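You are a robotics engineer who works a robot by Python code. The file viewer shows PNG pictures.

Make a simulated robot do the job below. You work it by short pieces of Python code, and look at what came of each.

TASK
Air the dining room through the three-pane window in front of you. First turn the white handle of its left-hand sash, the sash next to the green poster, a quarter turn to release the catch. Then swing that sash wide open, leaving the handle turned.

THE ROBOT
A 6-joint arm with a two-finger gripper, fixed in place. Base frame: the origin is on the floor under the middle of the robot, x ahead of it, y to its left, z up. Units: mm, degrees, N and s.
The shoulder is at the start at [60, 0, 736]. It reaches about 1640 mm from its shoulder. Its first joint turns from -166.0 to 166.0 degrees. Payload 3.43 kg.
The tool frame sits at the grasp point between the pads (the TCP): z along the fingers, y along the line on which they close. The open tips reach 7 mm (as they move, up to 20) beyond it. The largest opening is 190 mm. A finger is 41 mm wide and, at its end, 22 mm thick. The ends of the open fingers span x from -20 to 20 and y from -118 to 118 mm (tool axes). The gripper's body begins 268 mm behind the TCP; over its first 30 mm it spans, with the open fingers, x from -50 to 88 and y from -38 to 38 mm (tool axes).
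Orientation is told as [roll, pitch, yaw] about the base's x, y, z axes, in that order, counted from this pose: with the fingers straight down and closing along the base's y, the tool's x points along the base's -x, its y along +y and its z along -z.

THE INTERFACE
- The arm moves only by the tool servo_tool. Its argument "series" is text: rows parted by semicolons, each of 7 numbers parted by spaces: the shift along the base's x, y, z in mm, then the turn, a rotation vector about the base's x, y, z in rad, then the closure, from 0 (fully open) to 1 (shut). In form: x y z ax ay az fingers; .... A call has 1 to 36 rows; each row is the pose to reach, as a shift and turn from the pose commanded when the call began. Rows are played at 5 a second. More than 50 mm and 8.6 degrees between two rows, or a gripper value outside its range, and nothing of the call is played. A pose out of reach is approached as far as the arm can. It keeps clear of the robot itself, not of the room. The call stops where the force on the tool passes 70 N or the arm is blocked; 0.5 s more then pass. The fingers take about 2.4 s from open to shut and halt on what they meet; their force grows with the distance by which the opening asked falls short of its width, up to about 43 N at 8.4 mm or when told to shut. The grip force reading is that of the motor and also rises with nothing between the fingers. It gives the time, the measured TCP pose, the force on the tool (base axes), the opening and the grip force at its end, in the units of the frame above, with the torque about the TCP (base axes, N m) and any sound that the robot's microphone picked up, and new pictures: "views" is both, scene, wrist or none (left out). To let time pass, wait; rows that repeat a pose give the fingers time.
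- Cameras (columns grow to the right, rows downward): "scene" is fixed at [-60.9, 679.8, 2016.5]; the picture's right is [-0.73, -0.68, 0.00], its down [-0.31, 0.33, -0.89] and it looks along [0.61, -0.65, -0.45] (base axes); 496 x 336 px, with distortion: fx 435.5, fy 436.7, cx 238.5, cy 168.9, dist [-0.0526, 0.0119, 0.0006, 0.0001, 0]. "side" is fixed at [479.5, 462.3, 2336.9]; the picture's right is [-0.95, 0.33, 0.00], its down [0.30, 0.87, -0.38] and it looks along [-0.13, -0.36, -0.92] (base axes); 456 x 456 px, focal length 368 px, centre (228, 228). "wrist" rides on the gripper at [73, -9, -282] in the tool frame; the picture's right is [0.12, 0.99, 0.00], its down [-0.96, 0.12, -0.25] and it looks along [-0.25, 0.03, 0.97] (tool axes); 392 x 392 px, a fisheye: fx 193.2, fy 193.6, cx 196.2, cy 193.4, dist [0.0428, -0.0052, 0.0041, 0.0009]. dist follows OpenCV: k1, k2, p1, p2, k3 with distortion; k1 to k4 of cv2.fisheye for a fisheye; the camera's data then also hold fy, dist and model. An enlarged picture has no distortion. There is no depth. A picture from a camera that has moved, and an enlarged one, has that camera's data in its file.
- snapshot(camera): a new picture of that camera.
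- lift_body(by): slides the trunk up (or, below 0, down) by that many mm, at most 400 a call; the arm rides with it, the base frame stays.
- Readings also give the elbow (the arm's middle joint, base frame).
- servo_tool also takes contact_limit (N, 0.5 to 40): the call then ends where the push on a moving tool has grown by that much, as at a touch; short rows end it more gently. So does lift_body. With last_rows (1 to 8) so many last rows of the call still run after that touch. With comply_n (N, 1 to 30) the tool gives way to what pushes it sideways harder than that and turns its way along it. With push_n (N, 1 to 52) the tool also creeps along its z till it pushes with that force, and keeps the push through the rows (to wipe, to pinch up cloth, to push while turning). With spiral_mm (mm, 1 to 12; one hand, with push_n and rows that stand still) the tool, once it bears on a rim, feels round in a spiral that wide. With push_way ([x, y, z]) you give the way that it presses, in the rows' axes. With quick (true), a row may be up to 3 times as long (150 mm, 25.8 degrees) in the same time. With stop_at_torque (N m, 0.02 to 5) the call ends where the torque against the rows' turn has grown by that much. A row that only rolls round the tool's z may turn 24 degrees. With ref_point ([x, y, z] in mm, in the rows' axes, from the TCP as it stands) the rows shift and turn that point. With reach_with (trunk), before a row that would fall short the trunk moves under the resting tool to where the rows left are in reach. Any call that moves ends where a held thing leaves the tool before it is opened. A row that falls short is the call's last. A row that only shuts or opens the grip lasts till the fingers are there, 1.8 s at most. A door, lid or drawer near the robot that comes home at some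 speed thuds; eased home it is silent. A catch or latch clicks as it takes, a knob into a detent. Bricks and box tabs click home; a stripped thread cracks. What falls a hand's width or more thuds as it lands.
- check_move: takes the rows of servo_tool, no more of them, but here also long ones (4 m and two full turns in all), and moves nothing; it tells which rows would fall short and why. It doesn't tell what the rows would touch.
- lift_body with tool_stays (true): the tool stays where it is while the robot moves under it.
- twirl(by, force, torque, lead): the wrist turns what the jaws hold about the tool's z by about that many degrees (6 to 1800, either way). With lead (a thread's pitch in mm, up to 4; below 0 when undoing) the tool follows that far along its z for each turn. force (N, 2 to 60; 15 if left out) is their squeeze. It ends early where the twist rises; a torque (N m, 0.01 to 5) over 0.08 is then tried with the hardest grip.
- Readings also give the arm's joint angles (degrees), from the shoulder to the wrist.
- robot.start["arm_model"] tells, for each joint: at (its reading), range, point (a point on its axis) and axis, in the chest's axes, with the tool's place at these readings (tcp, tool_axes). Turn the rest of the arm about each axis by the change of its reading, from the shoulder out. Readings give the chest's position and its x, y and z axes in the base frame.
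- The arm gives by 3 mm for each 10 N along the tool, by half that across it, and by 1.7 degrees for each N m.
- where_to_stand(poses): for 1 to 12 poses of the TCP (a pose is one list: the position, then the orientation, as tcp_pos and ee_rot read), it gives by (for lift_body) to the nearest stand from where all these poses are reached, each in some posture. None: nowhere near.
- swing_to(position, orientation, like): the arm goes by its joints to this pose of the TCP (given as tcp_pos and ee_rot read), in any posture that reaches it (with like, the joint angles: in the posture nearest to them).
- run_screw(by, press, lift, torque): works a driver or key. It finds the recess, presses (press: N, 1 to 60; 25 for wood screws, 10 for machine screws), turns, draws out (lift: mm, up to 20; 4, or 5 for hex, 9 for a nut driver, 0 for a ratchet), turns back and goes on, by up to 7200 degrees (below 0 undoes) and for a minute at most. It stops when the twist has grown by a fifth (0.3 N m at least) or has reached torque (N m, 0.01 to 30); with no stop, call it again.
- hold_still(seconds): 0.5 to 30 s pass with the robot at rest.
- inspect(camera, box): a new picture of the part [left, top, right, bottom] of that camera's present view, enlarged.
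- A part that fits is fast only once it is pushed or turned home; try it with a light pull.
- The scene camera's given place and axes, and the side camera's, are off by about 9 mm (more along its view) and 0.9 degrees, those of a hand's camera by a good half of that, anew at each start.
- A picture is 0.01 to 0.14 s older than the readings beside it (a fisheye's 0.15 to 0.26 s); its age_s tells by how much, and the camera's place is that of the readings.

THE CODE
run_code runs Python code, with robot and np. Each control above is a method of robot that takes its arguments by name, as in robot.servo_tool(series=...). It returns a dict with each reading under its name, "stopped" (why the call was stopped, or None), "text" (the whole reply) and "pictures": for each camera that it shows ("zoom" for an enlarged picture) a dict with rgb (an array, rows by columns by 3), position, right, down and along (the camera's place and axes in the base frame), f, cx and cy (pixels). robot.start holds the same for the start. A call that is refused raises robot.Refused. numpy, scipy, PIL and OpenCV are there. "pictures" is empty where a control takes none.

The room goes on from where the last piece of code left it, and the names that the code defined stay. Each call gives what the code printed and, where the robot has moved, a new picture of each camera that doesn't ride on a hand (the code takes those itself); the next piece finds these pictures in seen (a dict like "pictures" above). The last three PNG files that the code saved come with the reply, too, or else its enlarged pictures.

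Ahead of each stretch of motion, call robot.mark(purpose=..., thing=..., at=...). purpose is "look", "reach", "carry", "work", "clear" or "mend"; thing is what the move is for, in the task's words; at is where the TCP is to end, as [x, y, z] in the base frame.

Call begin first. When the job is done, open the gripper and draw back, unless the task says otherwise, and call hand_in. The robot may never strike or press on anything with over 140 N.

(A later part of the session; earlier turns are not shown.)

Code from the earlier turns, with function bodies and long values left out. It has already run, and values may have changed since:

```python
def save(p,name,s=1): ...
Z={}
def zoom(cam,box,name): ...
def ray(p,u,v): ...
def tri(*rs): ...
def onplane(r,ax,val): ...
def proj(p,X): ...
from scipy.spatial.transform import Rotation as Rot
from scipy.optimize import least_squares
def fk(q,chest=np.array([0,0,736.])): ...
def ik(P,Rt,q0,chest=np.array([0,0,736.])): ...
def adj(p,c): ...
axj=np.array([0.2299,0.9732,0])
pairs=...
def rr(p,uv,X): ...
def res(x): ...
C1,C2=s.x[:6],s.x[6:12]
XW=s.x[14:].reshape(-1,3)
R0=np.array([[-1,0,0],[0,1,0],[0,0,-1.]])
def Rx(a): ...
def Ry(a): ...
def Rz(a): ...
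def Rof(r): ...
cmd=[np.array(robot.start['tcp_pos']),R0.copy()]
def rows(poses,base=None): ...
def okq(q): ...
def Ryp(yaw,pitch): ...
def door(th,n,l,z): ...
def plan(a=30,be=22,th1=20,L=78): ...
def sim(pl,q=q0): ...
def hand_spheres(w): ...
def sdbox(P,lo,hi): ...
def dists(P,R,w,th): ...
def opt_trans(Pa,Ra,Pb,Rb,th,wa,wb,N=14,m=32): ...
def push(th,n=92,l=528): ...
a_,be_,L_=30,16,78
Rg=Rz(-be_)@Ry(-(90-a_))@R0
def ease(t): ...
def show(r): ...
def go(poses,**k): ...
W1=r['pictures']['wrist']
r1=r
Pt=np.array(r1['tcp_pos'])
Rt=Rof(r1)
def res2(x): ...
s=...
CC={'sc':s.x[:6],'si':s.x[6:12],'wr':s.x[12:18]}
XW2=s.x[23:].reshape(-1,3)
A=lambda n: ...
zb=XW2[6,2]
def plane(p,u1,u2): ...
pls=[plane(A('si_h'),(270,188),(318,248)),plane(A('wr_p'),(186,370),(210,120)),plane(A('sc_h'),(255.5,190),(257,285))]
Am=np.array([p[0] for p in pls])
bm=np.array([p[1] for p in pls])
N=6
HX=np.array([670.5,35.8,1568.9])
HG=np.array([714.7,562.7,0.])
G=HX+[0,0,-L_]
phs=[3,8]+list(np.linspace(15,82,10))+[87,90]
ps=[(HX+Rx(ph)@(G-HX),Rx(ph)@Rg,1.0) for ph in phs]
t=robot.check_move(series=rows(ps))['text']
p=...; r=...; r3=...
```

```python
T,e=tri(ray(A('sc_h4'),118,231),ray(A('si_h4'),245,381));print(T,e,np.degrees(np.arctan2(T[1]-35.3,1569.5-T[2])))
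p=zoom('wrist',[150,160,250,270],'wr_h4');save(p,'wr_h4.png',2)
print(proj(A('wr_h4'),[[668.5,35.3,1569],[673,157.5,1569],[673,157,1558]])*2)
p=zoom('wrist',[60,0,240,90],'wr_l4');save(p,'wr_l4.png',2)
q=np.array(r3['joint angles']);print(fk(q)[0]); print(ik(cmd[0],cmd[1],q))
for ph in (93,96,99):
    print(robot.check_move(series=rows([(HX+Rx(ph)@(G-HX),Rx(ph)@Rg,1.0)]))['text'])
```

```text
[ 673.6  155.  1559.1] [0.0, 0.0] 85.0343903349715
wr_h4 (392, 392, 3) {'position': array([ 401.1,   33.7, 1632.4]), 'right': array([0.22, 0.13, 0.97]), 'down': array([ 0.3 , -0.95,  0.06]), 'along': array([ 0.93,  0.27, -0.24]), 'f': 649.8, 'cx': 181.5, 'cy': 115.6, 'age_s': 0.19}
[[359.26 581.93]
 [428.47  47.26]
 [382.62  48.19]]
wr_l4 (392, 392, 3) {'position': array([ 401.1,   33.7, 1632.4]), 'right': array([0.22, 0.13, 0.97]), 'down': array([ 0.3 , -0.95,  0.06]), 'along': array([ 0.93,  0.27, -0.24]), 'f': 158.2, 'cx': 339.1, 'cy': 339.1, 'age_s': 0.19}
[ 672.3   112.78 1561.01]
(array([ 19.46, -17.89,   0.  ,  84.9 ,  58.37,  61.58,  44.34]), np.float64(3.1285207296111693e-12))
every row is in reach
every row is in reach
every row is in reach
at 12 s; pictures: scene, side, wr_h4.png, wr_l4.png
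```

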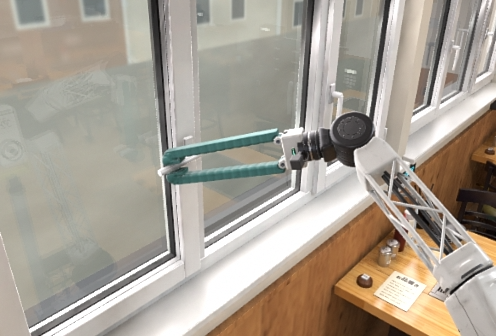

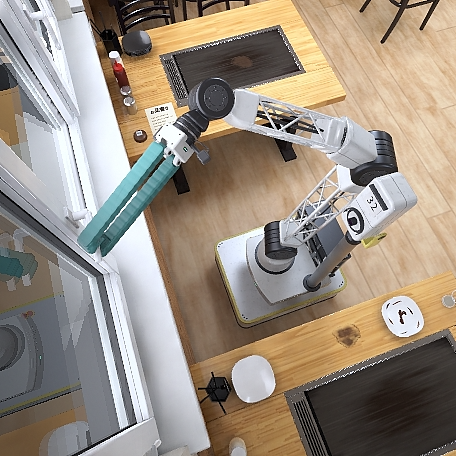

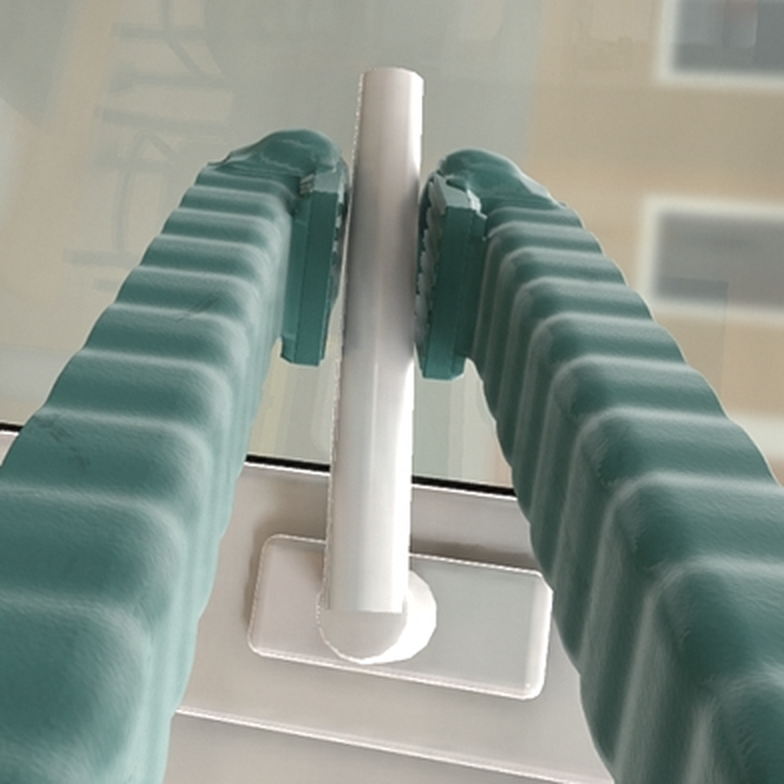

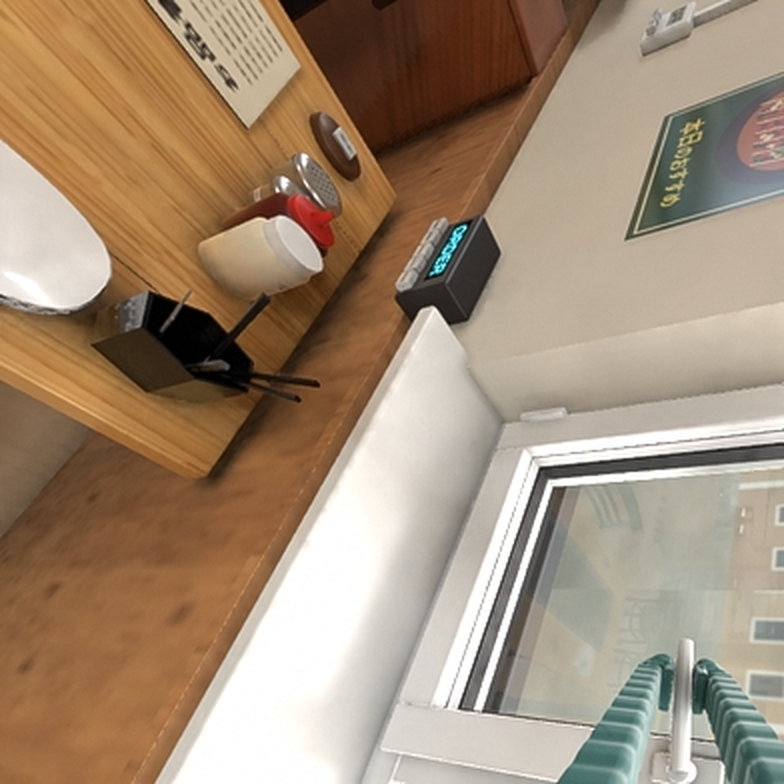

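```python
ps=[(HX+Rx(ph)@(G-HX),Rx(pr)@Rg,1.0) for ph,pr in ((92.5,91),(94.8,92))]
r=go(ps,contact_limit=14);r4=r
p=zoom('scene',[140,110,250,200],'sc_h5')
p=zoom('side',[40,170,150,280],'si_h5')
p=zoom('wrist',[150,160,250,270],'wr_h5');save(p,'wr_h5.png',2)
print(proj(A('wr_h5'),[[668.5,35.3,1569],[673,155.5,1569],[673,155,1558]])*2)
```

```text
stopped None
time: 12.6
tcp_pos: [671.5, 112.6, 1565.9]
ee_rot: [76.4, 9.4, -60.8]
wrist_force: [-3.6, 0.4, -23.5]
wrist_torque: [-0.31, 0.0, 0.07]
gripper_width: 16.9
grasp_force: 42.9
joint angles: [20.1, -17.8, 0.0, 85.4, 59.7, 61.9, 44.4]
elbow: [-99.8, 60.5, 1423.8]
joints allow a turn about the tool's z of: [120.0, -210.0]
trunk travel left (down, up): [-111.0, 129.0]
chest position: [0.8, 0.6, 735.9]
chest axes: [[1.0, 0.0005, -0.0003], [-0.0005, 1.0, -0.0002], [0.0003, 0.0002, 1.0]]
err [ 1.   -0.93 -9.53] [-0.54  0.42  0.13]
sc_h5 (331, 496, 3) {'position': array([ -60.9,  679.8, 2016.5]), 'right': array([-0.73, -0.68,  0.  ]), 'down': array([-0.31,  0.33, -0.89]), 'along': array([ 0.61, -0.65, -0.45]), 'f': 1599.3, 'cx': 408.2, 'cy': 216.5, 'age_s': 0.037}
si_h5 (456, 456, 3) {'position': array([ 479.5,  462.3, 2336.9]), 'right': array([-0.95,  0.33,  0.  ]), 'down': array([ 0.3 ,  0.87, -0.38]), 'along': array([-0.13, -0.36, -0.92]), 'f': 1526.2, 'cx': 779.3, 'cy': 240.4, 'age_s': 0.024}
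wr_h5 (392, 392, 3) {'position': array([ 401.6,   31.9, 1635.1]), 'right': array([0.22, 0.08, 0.97]), 'down': array([ 0.29, -0.96,  0.01]), 'along': array([ 0.93,  0.28, -0.24]), 'f': 649.8, 'cx': 181.5, 'cy': 115.6, 'age_s': 0.21}
[[355.48 578.45]
 [399.47  51.01]
 [353.89  54.11]]
at 13 s; pictures: scene, side, sc_h5.png, si_h5.png, wr_h5.png
```

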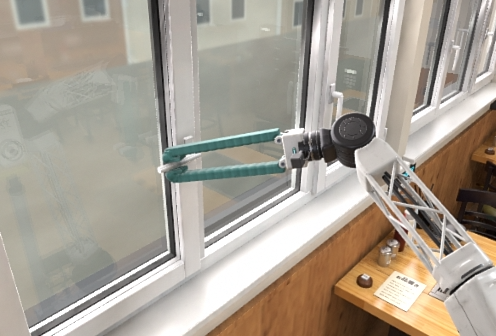

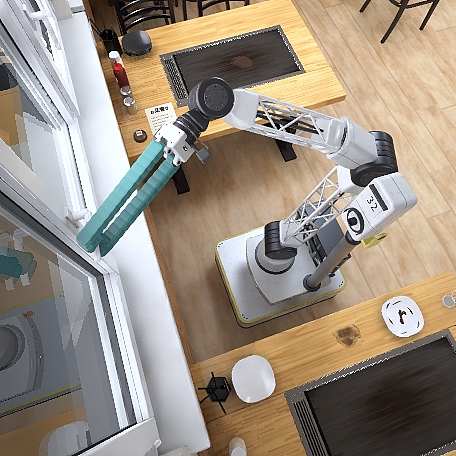

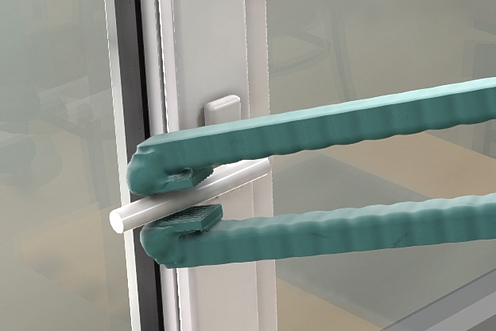

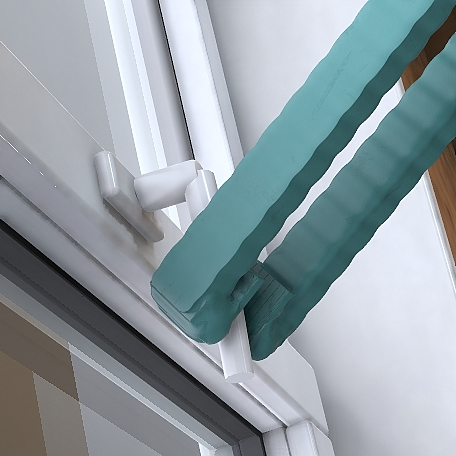

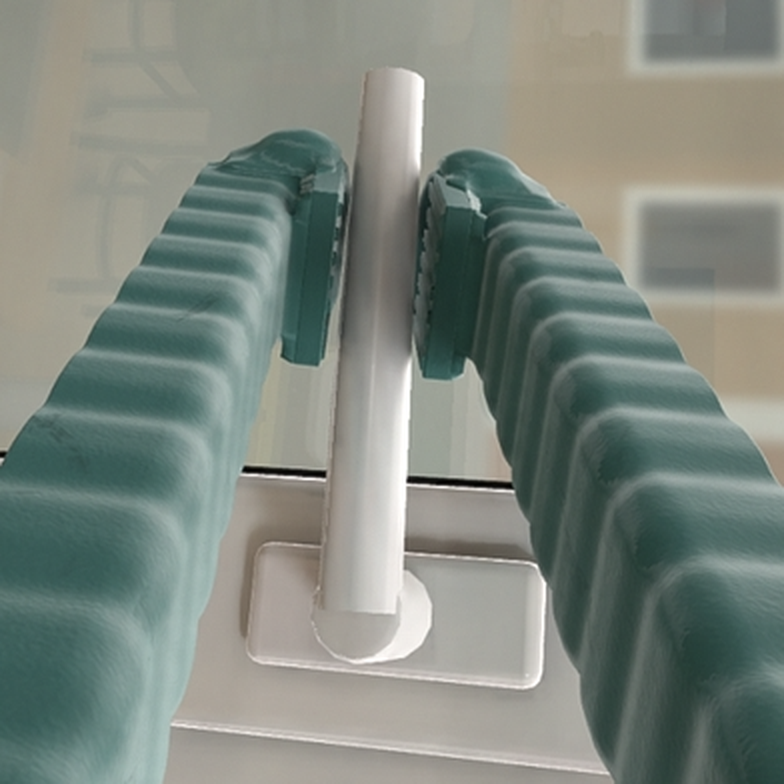

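```python
Ph=np.array([670.5,113.0,1568.5]);Rh=Rx(90.5)@Rg
def pull(th): return (HG+Rz(-th)@(Ph-HG),Rz(-th)@Rh,1.0)
ps=[pull(t) for t in np.arange(2,25,2.)]
sim(ps,np.array(r4['joint angles']))
print(robot.check_move(series=rows(ps))['text'])
```

```text
[ 655.  115. 1568.] [ 0.85  0.47 -0.23] [ 19. -20.   0.  86.  56.  60.  47.] 0.0 wrist [ 302.  -81. 1666.] elbow [-125.   62. 1418.]
[ 639.  117. 1568.] [ 0.87  0.44 -0.23] [ 17. -22.   0.  87.  53.  57.  50.] 0.0 wrist [ 280.  -67. 1666.] elbow [-148.   63. 1411.]
[ 624.  120. 1568.] [ 0.88  0.41 -0.23] [ 14. -23.   0.  88.  49.  55.  54.] 0.0 wrist [ 258.  -51. 1666.] elbow [-171.   59. 1404.]
[ 608.  124. 1568.] [ 0.89  0.38 -0.23] [ 11. -25.   0.  89.  44.  52.  59.] 0.0 wrist [ 237.  -35. 1666.] elbow [-193.   50. 1397.]
[ 593.  128. 1568.] [ 0.91  0.35 -0.23] [  6. -27.   0.  90.  37.  49.  65.] 0.0 wrist [ 217.  -18. 1666.] elbow [-215.   31. 1389.]
[ 578.  132. 1568.] [ 0.92  0.32 -0.23] [ -0. -28.   0.  90.  26.  46.  75.] 0.0 wrist [ 197.    0. 1666.] elbow [-233.   -0. 1382.]
[ 563.  137. 1568.] [ 0.93  0.29 -0.23] [ -9. -29.   0.  90.  12.  43.  88.] 0.0 wrist [ 177.   18. 1666.] elbow [-243.  -48. 1376.]
[ 548.  143. 1569.] [ 0.94  0.25 -0.23] [-21. -30.   0.  91.  -8.  44. 106.] 0.0 wrist [ 159.   38. 1666.] elbow [-235. -113. 1371.]
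[ 534.  149. 1568.] [ 0.95  0.22 -0.23] [-35. -31.   0.  91. -29.  49. 125.] 0.0 wrist [ 141.   57. 1666.] elbow [-202. -186. 1368.]
[ 519.  155. 1568.] [ 0.95  0.19 -0.23] [-51. -31.   0.  91. -47.  58. 139.] 0.0 wrist [ 123.   78. 1666.] elbow [-142. -248. 1369.]
[ 505.  162. 1568.] [ 0.96  0.15 -0.23] [-65. -30.   0.  91. -59.  69. 149.] 0.0 wrist [ 107.   99. 1666.] elbow [ -74. -283. 1372.]
[ 491.  170. 1569.] [ 0.96  0.12 -0.23] [-76. -29.   0.  90. -67.  78. 155.] 0.0 wrist [  91.  120. 1666.] elbow [ -16. -293. 1378.]
every row is in reach
at 13 s; pictures: scene, side
```

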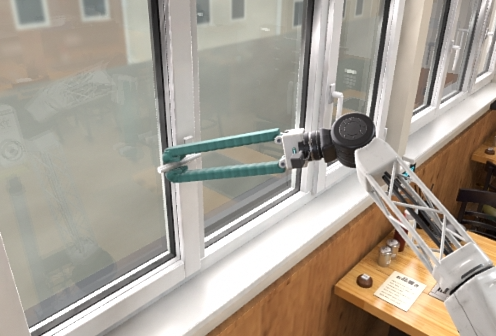

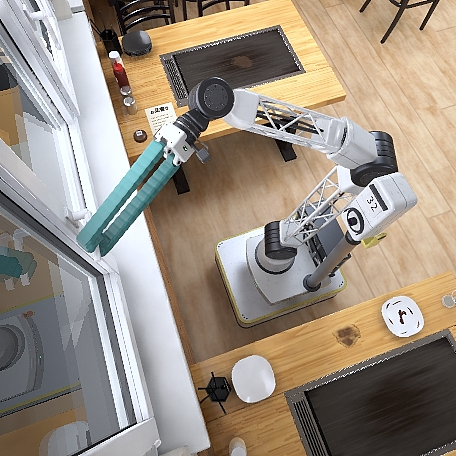

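```python
ps=[pull(t) for t in np.linspace(0,20.4,18)[1:]]
ps[0]=(ps[0][0]+[0,0,2],ps[0][1],1.0)
robot.mark(purpose='work',thing='left-hand sash',at=ps[-1][0].tolist())
r=go(ps,contact_limit=40,views='wrist');r5=r
W5=r['pictures']['wrist'];save(W5,'w5.png',2)
```

```text
stopped stopped in row 9: the force on the tool passed its limit at 131 N (the readings are from after the stop); the commanded pose is now the measured one
time: 16.2
tcp_pos: [603.9, 140.2, 1572.2]
ee_rot: [74.9, 8.5, -71.2]
wrist_force: [-11.3, -33.4, -25.1]
wrist_torque: [0.44, 0.12, 1.07]
gripper_width: 16.9
grasp_force: 43.0
joint angles: [0.3, -25.4, 0.0, 87.2, 28.4, 47.9, 72.9]
elbow: [-200.6, 2.3, 1395.2]
joints allow a turn about the tool's z of: [100.0, -240.0]
trunk travel left (down, up): [-109.0, 131.0]
chest position: [-0.2, -1.9, 734.9]
chest axes: [[1.0, -0.0014, -0.0004], [0.0014, 1.0, 0.002], [0.0004, -0.002, 1.0]]
stops so far: 1, the hardest at 131 N
stopped in row 9: the force on the tool passed its limit at 131 N (the readings are from after the stop); the commanded pose is now the measured one
err [ 87.38 -16.41   3.7 ] [-0.19  1.38 10.34]
at 16 s; hardest force stop 131 N; pictures: scene, side, w5.png
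```

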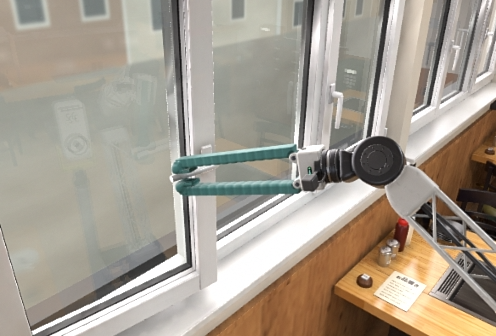

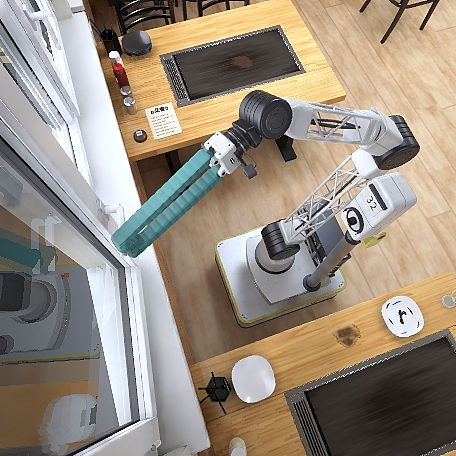

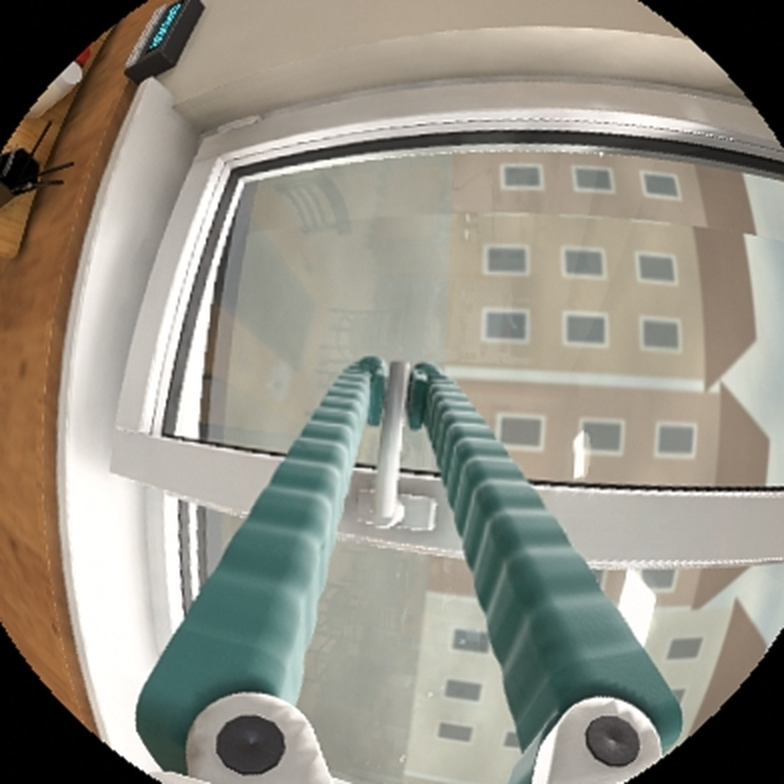

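```python
p=zoom('scene',[140,120,250,210],'sc_h6');save(p,'sc_h6.png',1.6)
p=zoom('side',[60,170,170,280],'si_h6');save(p,'si_h6.png',1.6)
p=zoom('wrist',[150,160,250,275],'wr_h6');save(p,'wr_h6.png',2)
print({k:v for k,v in r5.items() if k not in('pictures','text')})
print(fk(np.array(r5['joint angles']),np.array(r5['chest position']))[0])
print(robot.snapshot(camera='side')['text'])
```

```text
sc_h6 (331, 496, 3) {'position': array([ -60.9,  679.8, 2016.5]), 'right': array([-0.73, -0.68,  0.  ]), 'down': array([-0.31,  0.33, -0.89]), 'along': array([ 0.61, -0.65, -0.45]), 'f': 1599.3, 'cx': 408.2, 'cy': 179.8, 'age_s': 0.03}
si_h6 (456, 456, 3) {'position': array([ 479.5,  462.3, 2336.9]), 'right': array([-0.95,  0.33,  0.  ]), 'down': array([ 0.3 ,  0.87, -0.38]), 'along': array([-0.13, -0.36, -0.92]), 'f': 1526.2, 'cx': 696.4, 'cy': 240.4, 'age_s': 0.05}
wr_h6 (392, 392, 3) {'position': array([ 322. ,  106.2, 1645.3]), 'right': array([0.24, 0.05, 0.97]), 'down': array([ 0.13, -0.99,  0.02]), 'along': array([ 0.96,  0.13, -0.25]), 'f': 618.0, 'cx': 182.2, 'cy': 110.0, 'age_s': 0.203}
{'stopped': 'stopped in row 9: the force on the tool passed its limit at 131 N (the readings are from after the stop); the commanded pose is now the measured one', 'time': 16.2, 'tcp_pos': [603.9, 140.2, 1572.2], 'ee_rot': [74.9, 8.5, -71.2], 'wrist_force': [-11.3, -33.4, -25.1], 'wrist_torque': [0.44, 0.12, 1.07], 'gripper_width': 16.9, 'grasp_force': 43.0, 'joint angles': [0.3, -25.4, 0.0, 87.2, 28.4, 47.9, 72.9], 'elbow': [-200.6, 2.3, 1395.2], "joints allow a turn about the tool's z of": [100.0, -240.0], 'trunk travel left (down, up)': [-109.0, 131.0], 'chest position': [-0.2, -1.9, 734.9], 'chest axes': [[1.0, -0.0014, -0.0004], [0.0014, 1.0, 0.002], [0.0004, -0.002, 1.0]], 'stops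 so far': '1, the hardest at 131 N', 'stopped in row 9': 'the force on the tool passed its limit at 131 N (the readings are from after the stop); the commanded pose is now the measured one'}
[ 602.41  141.67 1571.31]
taken
at 16 s; pictures: sc_h6.png, si_h6.png, wr_h6.png
```

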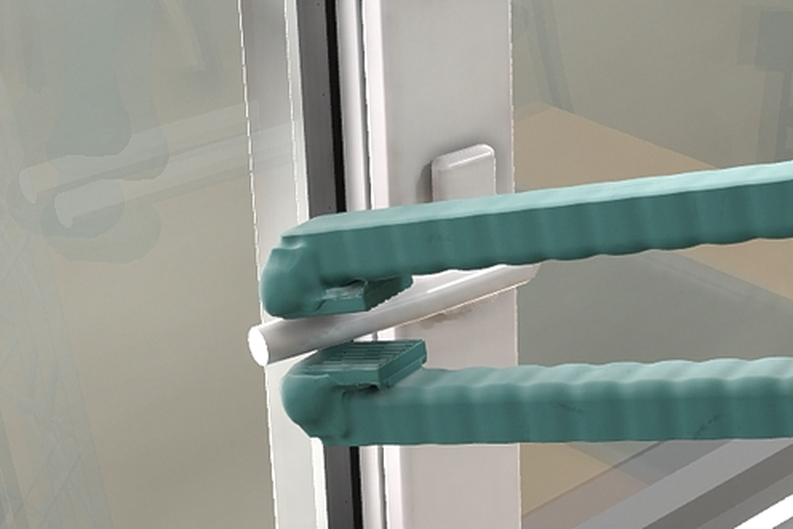

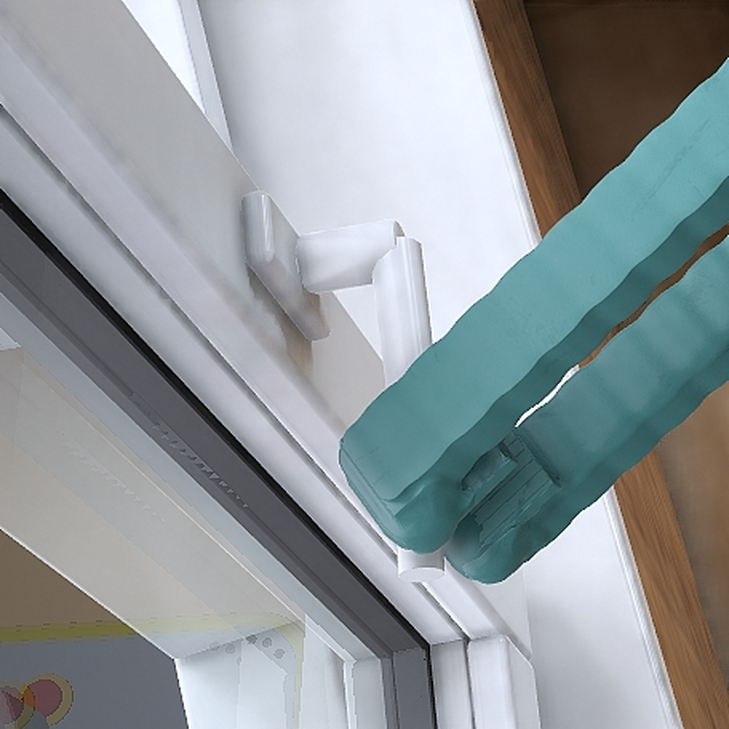

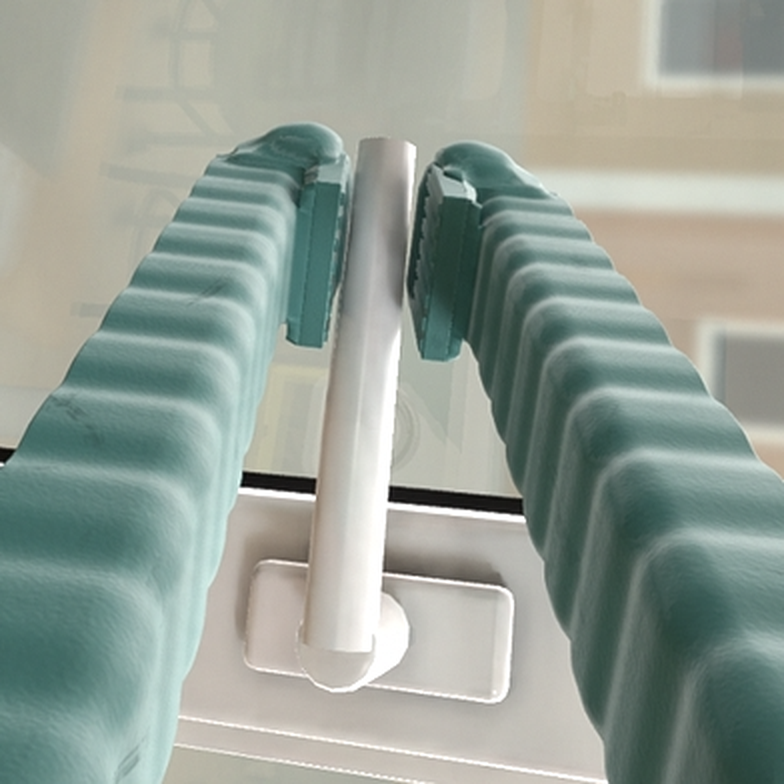

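```python
p=zoom('side',[250,100,430,290],'si_arm6');save(p,'si_arm6.png',1.8)
p=zoom('scene',[100,220,280,336],'sc_c6');save(p,'sc_c6.png',1.6)
p=zoom('side',[0,0,220,456],'si_s6');save(p,'si_s6.png',1.8)
```

```text
si_arm6 (456, 456, 3) {'position': array([ 479.5,  462.3, 2336.9]), 'right': array([-0.95,  0.33,  0.  ]), 'down': array([ 0.3 ,  0.87, -0.38]), 'along': array([-0.13, -0.36, -0.92]), 'f': 883.6, 'cx': -40.8, 'cy': 307.2, 'age_s': 0.05}
sc_c6 (331, 496, 3) {'position': array([ -60.9,  679.8, 2016.5]), 'right': array([-0.73, -0.68,  0.  ]), 'down': array([-0.31,  0.33, -0.89]), 'along': array([ 0.61, -0.65, -0.45]), 'f': 1186.5, 'cx': 382.0, 'cy': -134.0, 'age_s': 0.03}
si_s6 (456, 456, 3) {'position': array([ 479.5,  462.3, 2336.9]), 'right': array([-0.95,  0.33,  0.  ]), 'down': array([ 0.3 ,  0.87, -0.38]), 'along': array([-0.13, -0.36, -0.92]), 'f': 368.2, 'cx': 228.0, 'cy': 228.0, 'age_s': 0.05}
at 16 s; pictures: si_arm6.png, sc_c6.png, si_s6.png
```

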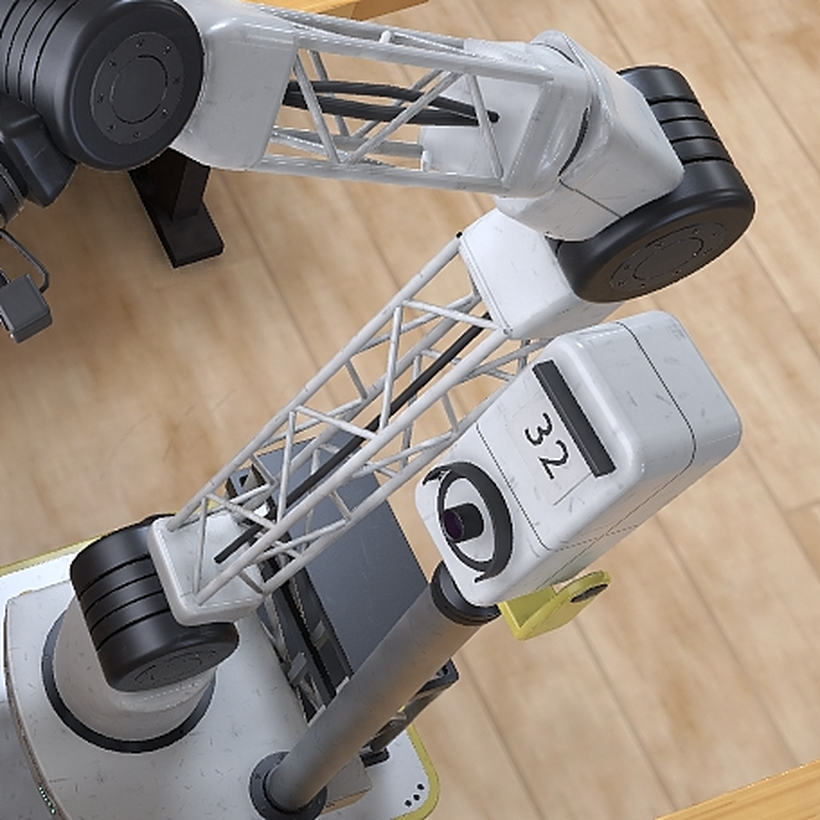

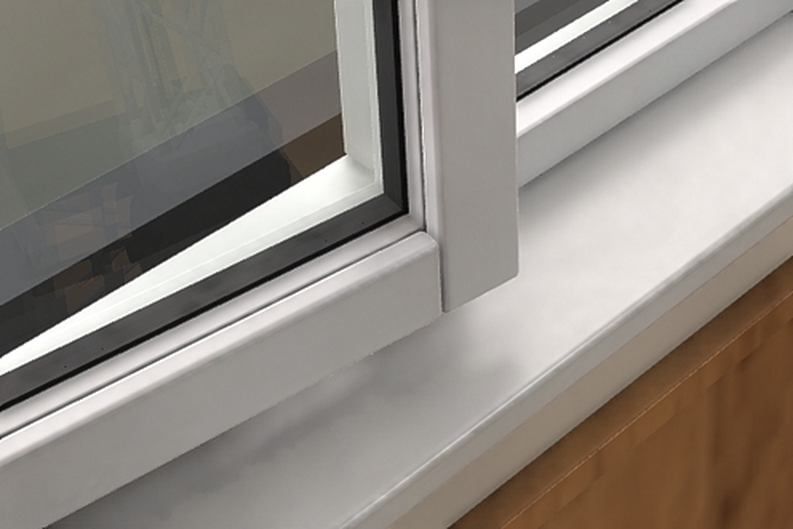

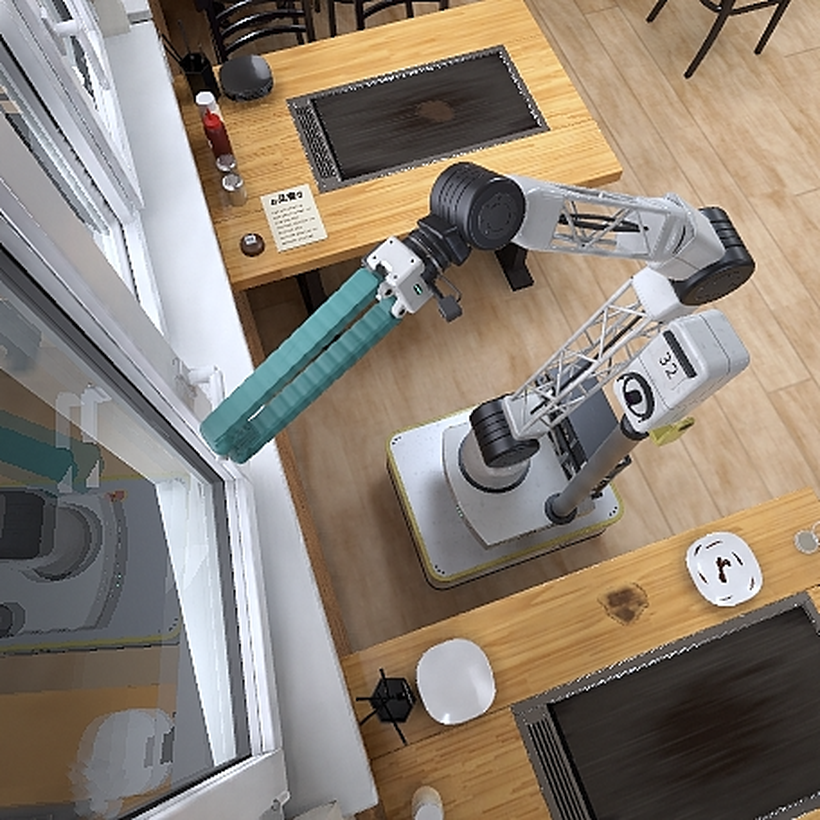

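```python
k=1.6
def ang(P,P0):
    a=(P-HG)[:2];b=(P0-HG)[:2]
    return round(float(np.degrees(np.arctan2(b[1],b[0])-np.arctan2(a[1],a[0]))),2),round(float(np.linalg.norm(a)-np.linalg.norm(b)),1),round(float(P[2]-P0[2]),1)
T=tri(ray(A('sc_h6'),463/k,157/k),ray(A('si_h6'),262/k,228/k));print('plate top',T,ang(T[0],XW2[3]))
T=tri(ray(A('sc_h6'),258/k,346/k),ray(A('si_h6'),421/k,574/k));print('tip',T,ang(T[0],np.array([673.6,155.5,1569])))
T=onplane(ray(A('sc_c6'),519/k,274/k),2,XW2[5,2]);print('corner',T,ang(T,XW2[5]))
T=onplane(ray(A('sc_c6'),443/k,312/k),2,XW2[6,2]);print('joint',T,ang(T,XW2[6]))
print('tcp',ang(np.array(r5['tcp_pos']),Ph))
print(np.degrees(Rot.from_matrix(Rof(r5)@Rh.T).as_rotvec()))
q=np.array(r4['joint angles'])
for th in np.linspace(0,20.4,18)[1:12]:
    q,e=ik(*pull(th)[:2],q);print(round(th,1),q.round(1))
print(r5['joint angles'])
```

```text
plate top (array([ 634.5,   41.6, 1600.9]), [0.1, 0.1]) (7.73, 0.3, -0.7)
tip (array([ 618.9,  163.9, 1566.7]), [0.2, 0.2]) (7.74, 0.9, -2.3)
corner [ 640.3    9.7 1164.9] (7.95, -0.4, 0.0)
joint [ 650.2   69.1 1165.1] (7.89, -0.9, -0.0)
tcp (9.08, -15.1, 3.7)
[ -0.43   1.32 -10.06]
1.2 [ 19.1 -19.1   0.   85.9  57.5  60.4  45.7]
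2.4 [ 18.3 -20.2   0.   86.5  55.9  59.1  47.3]
3.6 [ 17.2 -21.3   0.   87.1  54.   57.7  49.2]
4.8 [ 16.  -22.4   0.   87.7  51.8  56.2  51.3]
6.0 [ 14.4 -23.5   0.   88.2  49.3  54.7  53.8]
7.2 [ 12.5 -24.5   0.   88.7  46.3  53.   56.6]
8.4 [ 10.3 -25.5   0.   89.1  42.7  51.2  59.9]
9.6 [  7.5 -26.5   0.   89.5  38.4  49.4  63.9]
10.8 [  4.1 -27.4   0.   89.8  33.   47.5  68.8]
12.0 [ -0.  -28.2   0.   90.1  26.4  45.6  74.8]
13.2 [ -5.1 -29.    0.   90.3  18.1  44.   82.3]
[0.3, -25.4, 0.0, 87.2, 28.4, 47.9, 72.9]
at 16 s; pictures: none, as the robot has not moved
```

```python
print(W5['position'])
r=robot.hold_still(seconds=0.5);show(r);r6=r
```

```text
[ 325.1  110.9 1647.4]
stopped None
time: 16.9
tcp_pos: [604.6, 146.4, 1573.5]
ee_rot: [74.9, 9.4, -72.7]
wrist_force: [-4.2, -19.5, -53.2]
mean force: [-0.8, -9.25, -27.82]
wrist_torque: [-0.02, 0.31, -0.96]
gripper_width: 15.3
grasp_force: 41.3
joint angles: [-4.3, -25.4, 0.0, 86.9, 21.0, 45.9, 80.6]
elbow: [-200.0, -19.7, 1394.2]
trunk travel left (down, up): [-109.0, 131.0]
chest position: [1.4, -1.9, 735.7]
chest axes: [[1.0, 0.0016, -0.001], [-0.0016, 1.0, 0.0029], [0.0011, -0.0029, 1.0]]
stops so far: 1, the hardest at 131 N
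at 17 s; pictures: scene, side
```

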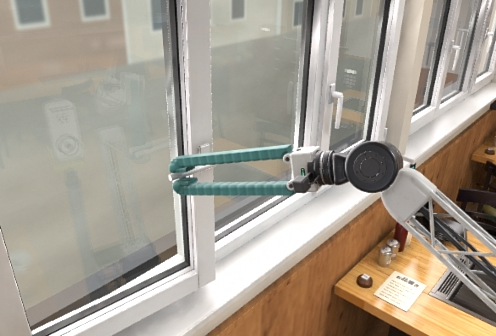

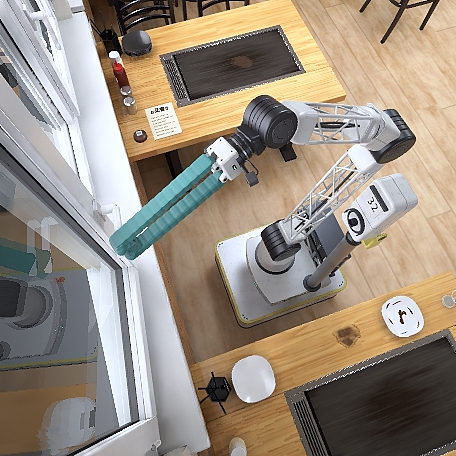

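```python
robot.mark(purpose='mend',thing='white handle of the left-hand sash',at=[604,141,1569])
r=robot.servo_tool(series='0 -2 -3 0 0 0 0.75; 0 -3 -4 0 0 0 0.75; 0 -3 -4 0 0 0 0.75',views='wrist');show(r);r7=r
p=zoom('wrist',[140,150,260,285],'wr_h7');save(p,'wr_h7.png',2)
p=zoom('side',[60,170,170,280],'si_h7');save(p,'si_h7.png',1.6)
p=zoom('scene',[140,120,250,210],'sc_h7');save(p,'sc_h7.png',1.6)
print(r['pictures']['wrist']['position'])
```

```text
stopped None
time: 18.0
tcp_pos: [602.3, 141.8, 1573.7]
ee_rot: [75.7, 8.7, -71.3]
wrist_force: [-0.8, 0.2, -1.2]
wrist_torque: [-0.02, 0.02, -0.02]
gripper_width: 48.0
grasp_force: 0.1
joint angles: [1.0, -25.7, 0.0, 87.8, 29.7, 47.0, 72.0]
elbow: [-203.9, 3.5, 1392.1]
joints allow a turn about the tool's z of: [100.0, -240.0]
trunk travel left (down, up): [-109.0, 131.0]
chest position: [-1.1, 0.2, 735.1]
chest axes: [[1.0, -0.0001, 0.0], [0.0001, 1.0, 0.0], [0.0, 0.0, 1.0]]
stops so far: 1, the hardest at 131 N
wr_h7 (392, 392, 3) {'position': array([ 322.7,  112.4, 1645.1]), 'right': array([0.24, 0.05, 0.97]), 'down': array([ 0.11, -0.99,  0.03]), 'along': array([ 0.96,  0.1 , -0.24]), 'f': 516.0, 'cx': 183.8, 'cy': 121.1, 'age_s': 0.202}
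si_h7 (456, 456, 3) {'position': array([ 479.5,  462.3, 2336.9]), 'right': array([-0.95,  0.33,  0.  ]), 'down': array([ 0.3 ,  0.87, -0.38]), 'along': array([-0.13, -0.36, -0.92]), 'f': 1526.2, 'cx': 696.4, 'cy': 240.4, 'age_s': 0.049}
sc_h7 (331, 496, 3) {'position': array([ -60.9,  679.8, 2016.5]), 'right': array([-0.73, -0.68,  0.  ]), 'down': array([-0.31,  0.33, -0.89]), 'along': array([ 0.61, -0.65, -0.45]), 'f': 1599.3, 'cx': 408.2, 'cy': 179.8, 'age_s': 0.029}
[ 322.7  112.4 1645.1]
at 18 s; pictures: scene, side, wr_h7.png, si_h7.png, sc_h7.png
```

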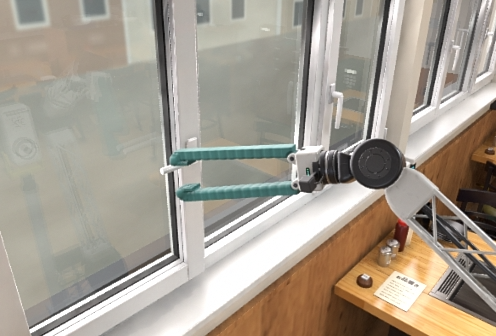

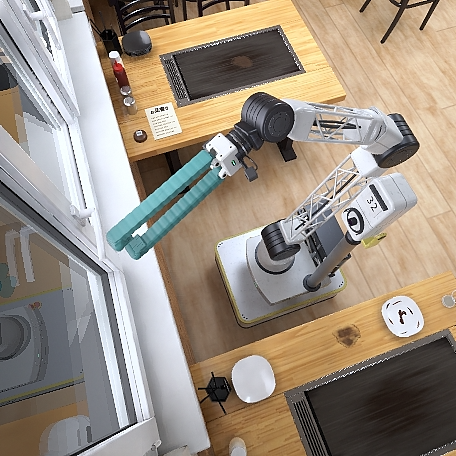

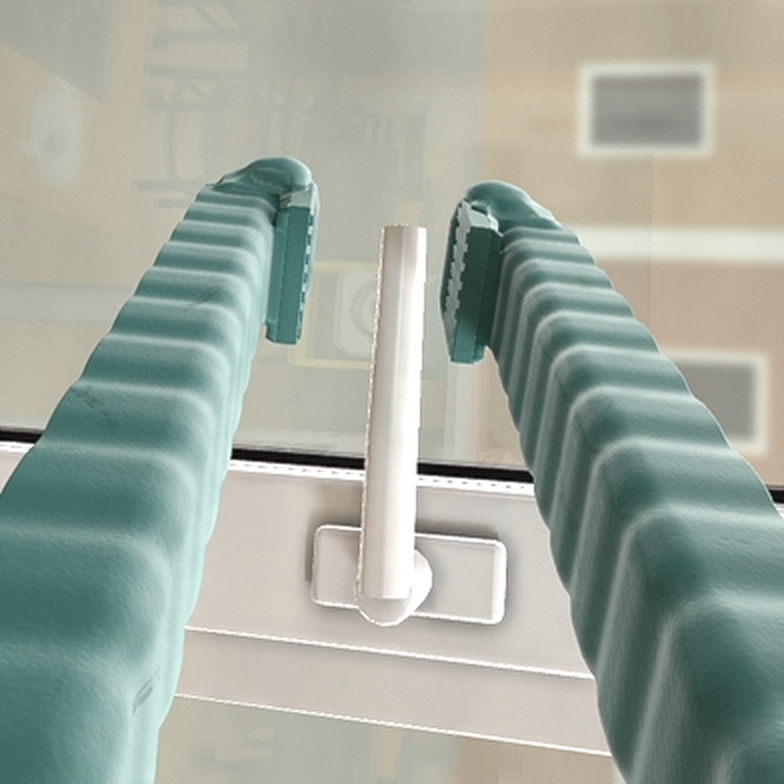

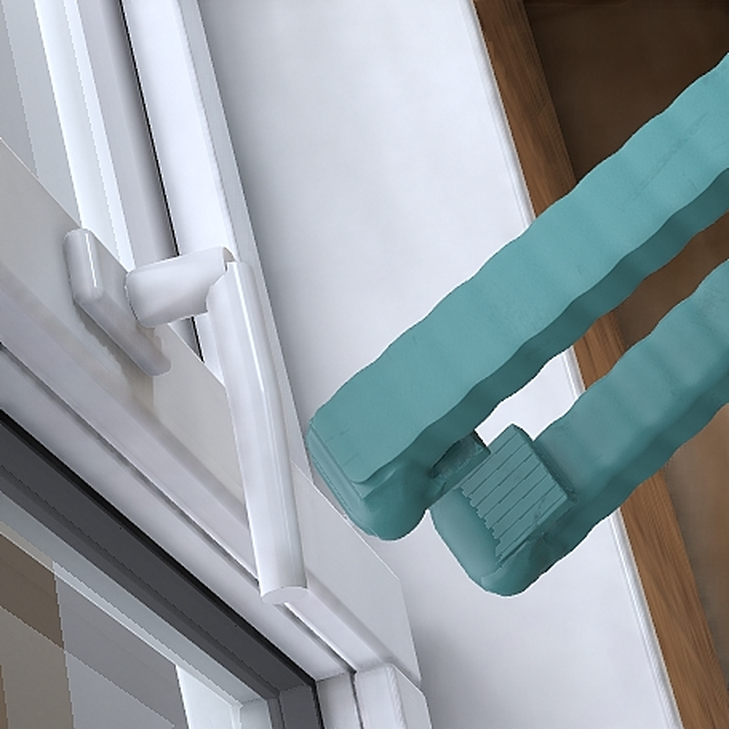

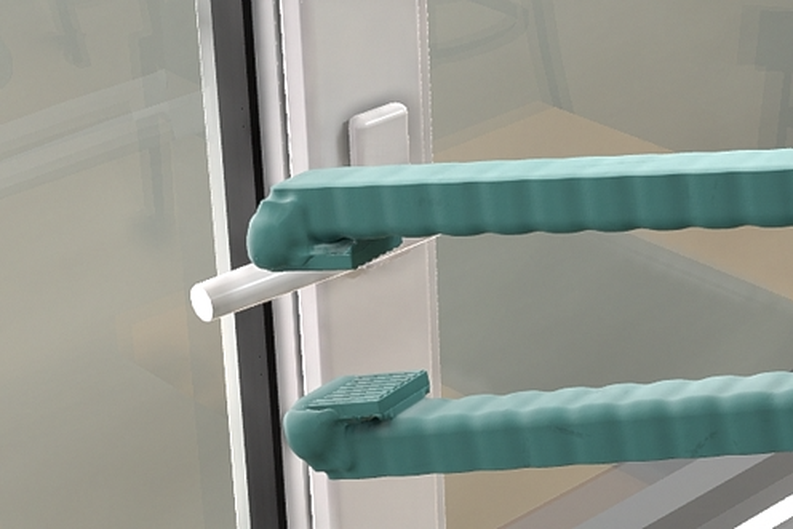

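```python
T=tri(ray(A('sc_h7'),378/k,115/k),ray(A('si_h7'),87/k,265/k));print('plate top',T,ang(T[0],XW2[3]))
T=tri(ray(A('sc_h7'),202/k,303/k),ray(A('si_h7'),284/k,594/k));print('tip',T,ang(T[0],np.array([673.6,155.5,1569])))
print('gasket/glass',tri(ray(A('sc_corner'),147,93),ray(A('si_corner'),90,269)),tri(ray(A('sc_corner'),170,108),ray(A('si_corner'),131,254)))
print('lever mid',onplane(ray(A('si_h7'),267/k,478/k),2,1569))
cmd[0]=np.array(r7['tcp_pos']);cmd[1]=Rof(r7)
def Rdoor(th,a,be): return Rz(-th)@Rx(90)@Rz(-be)@Ry(-(90-a))@R0
th0=1.0
def lever(th): return door(th,-43,447,1569)
def entry(N=13):
    Re=Rdoor(th0,22,47);C=lever(th0);o0=cmd[1].T@(C-cmd[0]);o1=np.array([0,0,-6.]);rv=Rot.from_matrix(Re@cmd[1].T).as_rotvec();out=[]
    for i in range(1,N+1):
        s=ease(i/N);s2=ease(min(1,i/(N-2)));R=Rot.from_rotvec(rv*s2).as_matrix()@cmd[1]
        o=o0+(o1-o0)*np.array([s2,s2,s**1.6]);out.append((C-R@o,R,0.75+0.08*max(0,(i-(N-4))/4)))
    print(o0);return out
def pull2(th1=22,N=22):
    out=[]
    for i in range(1,N+1):
        s=ease(i/N);th=th0+(th1+1.2-th0)*s;R=Rdoor(max(th0,th-1.2),22+8*s,47+15*s)
        out.append((lever(th)+6*R[:,2],R,0.83))
    return out
en=entry();pu=pull2()
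sim(en+pu[1::2],np.array(r7['joint angles']))
print(robot.check_move(series=rows(en+pu))['text'])
p=zoom('side',[60,170,170,280],'si_h8');save(p,'si_h8.png',1.6)
```

```text
plate top (array([ 692. ,   36.1, 1601.5]), [0.2, 0.2]) (1.45, 0.1, -0.1)
tip (array([ 663.1,  155.7, 1566.6]), [0.3, 0.3]) (1.46, 1.0, -2.4)
gasket/glass (array([ 776. ,   67.8, 1228.7]), [1.1, 1.1]) (array([ 753.9,   65.6, 1225.6]), [0.7, 0.7])
lever mid [ 659.1  114.7 1569. ]
[-43.91  14.31  48.21]
[ 603.  141. 1575.] [ 0.9   0.35 -0.26] [  1. -25.   0.  87.  29.  48.  73.] 0.0 wrist [ 228.   -3. 1681.] elbow [-200.    5. 1396.]
[ 605.  138. 1577.] [ 0.89  0.35 -0.29] [  2. -24.   0.  85.  29.  52.  74.] 0.0 wrist [ 234.   -6. 1696.] elbow [-187.    9. 1401.]
[ 608.  135. 1580.] [ 0.88  0.35 -0.33] [  3. -22.   0.  81.  29.  57.  75.] 0.0 wrist [ 245.  -11. 1718.] elbow [-165.   13. 1408.]
[ 614.  130. 1583.] [ 0.85  0.35 -0.39] [  5. -20.   0.  76.  28.  63.  77.] 0.0 wrist [ 261.  -16. 1744.] elbow [-136.   16. 1418.]
[ 621.  126. 1585.] [ 0.82  0.36 -0.45] [  6. -17.   0.  70.  28.  69.  79.] 0.0 wrist [ 281.  -22. 1771.] elbow [-100.   16. 1427.]
[ 629.  122. 1585.] [ 0.78  0.36 -0.51] [  6. -14.   0.  64.  27.  76.  81.] 0.0 wrist [ 304.  -27. 1796.] elbow [ -60.   13. 1435.]
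[ 638.  119. 1584.] [ 0.74  0.36 -0.56] [  6. -10.   0.  58.  27.  82.  83.] 0.0 wrist [ 329.  -31. 1818.] elbow [ -19.    9. 1441.]
[ 646.  117. 1581.] [ 0.7   0.36 -0.61] [ 6. -7.  0. 53. 26. 87. 85.] 0.0 wrist [ 354.  -33. 1834.] elbow [  21.    4. 1444.]
[ 654.  116. 1577.] [ 0.67  0.36 -0.65] [ 6. -4.  0. 49. 26. 91. 87.] 0.0 wrist [ 375.  -35. 1845.] elbow [  54.    1. 1445.]
[ 660.  116. 1573.] [ 0.65  0.36 -0.67] [ 6. -3.  0. 46. 26. 94. 88.] 0.0 wrist [ 391.  -35. 1851.] elbow [  76.   -2. 1445.]
[ 664.  117. 1569.] [ 0.64  0.36 -0.68] [ 6. -2.  0. 45. 25. 95. 88.] 0.0 wrist [ 399.  -34. 1850.] elbow [  83.   -2. 1445.]
[ 667.  118. 1566.] [ 0.64  0.36 -0.68] [ 5. -2.  0. 46. 25. 94. 88.] 0.0 wrist [ 402.  -33. 1847.] elbow [  82.   -2. 1445.]
[ 668.  119. 1565.] [ 0.64  0.36 -0.68] [ 5. -2.  0. 46. 25. 94. 88.] 0.0 wrist [ 403.  -32. 1846.] elbow [  82.   -2. 1445.]
[ 664.  119. 1565.] [ 0.63  0.37 -0.68] [ 6. -2.  0. 46. 25. 95. 88.] 0.0 wrist [ 401.  -33. 1848.] elbow [  81.   -2. 1445.]
[ 653.  121. 1565.] [ 0.63  0.37 -0.69] [ 5. -2.  0. 46. 25. 96. 90.] 0.0 wrist [ 393.  -32. 1851.] elbow [  78.   -2. 1445.]
[ 636.  123. 1565.] [ 0.62  0.36 -0.7 ] [ 4. -3.  0. 46. 24. 97. 93.] 0.0 wrist [ 380.  -25. 1855.] elbow [  70.   -1. 1445.]
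[ 616.  128. 1565.] [ 0.61  0.35 -0.71] [ 3. -4.  0. 45. 23. 98. 96.] 0.0 wrist [ 363.  -16. 1861.] elbow [  59.   -0. 1445.]
[ 594.  133. 1565.] [ 0.6   0.34 -0.73] [  1.  -5.   0.  45.  21. 100. 101.] 0.0 wrist [ 345.   -6. 1866.] elbow [  48.    0. 1445.]
[ 571.  140. 1565.] [ 0.59  0.33 -0.74] [ -1.  -6.   0.  45.  19. 101. 105.] 0.0 wrist [ 326.    4. 1871.] elbow [  37.   -0. 1445.]
[ 550.  148. 1565.] [ 0.58  0.32 -0.75] [ -4.  -7.   0.  45.  17. 102. 110.] 0.0 wrist [ 308.   15. 1875.] elbow [  26.   -2. 1445.]
[ 531.  156. 1564.] [ 0.57  0.32 -0.76] [ -6.  -7.   0.  45.  15. 103. 115.] 0.0 wrist [ 293.   25. 1878.] elbow [  17.   -5. 1444.]
[ 516.  164. 1564.] [ 0.57  0.31 -0.76] [ -9.  -8.   0.  45.  13. 104. 119.] 0.0 wrist [ 280.   34. 1880.] elbow [  10.   -8. 1444.]
[ 506.  169. 1564.] [ 0.57  0.31 -0.76] [-11.  -8.   0.  45.  12. 104. 121.] 0.0 wrist [ 271.   39. 1881.] elbow [   6.  -10. 1443.]
[ 502.  171. 1564.] [ 0.56  0.31 -0.76] [-11.  -8.   0.  45.  12. 104. 122.] 0.0 wrist [ 268.   41. 1882.] elbow [   4.  -11. 1443.]
every row is in reach
si_h8 (456, 456, 3) {'position': array([ 479.5,  462.3, 2336.9]), 'right': array([-0.95,  0.33,  0.  ]), 'down': array([ 0.3 ,  0.87, -0.38]), 'along': array([-0.13, -0.36, -0.92]), 'f': 1526.2, 'cx': 696.4, 'cy': 240.4, 'age_s': 0.049}
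at 18 s; pictures: scene, side, si_h8.png
```

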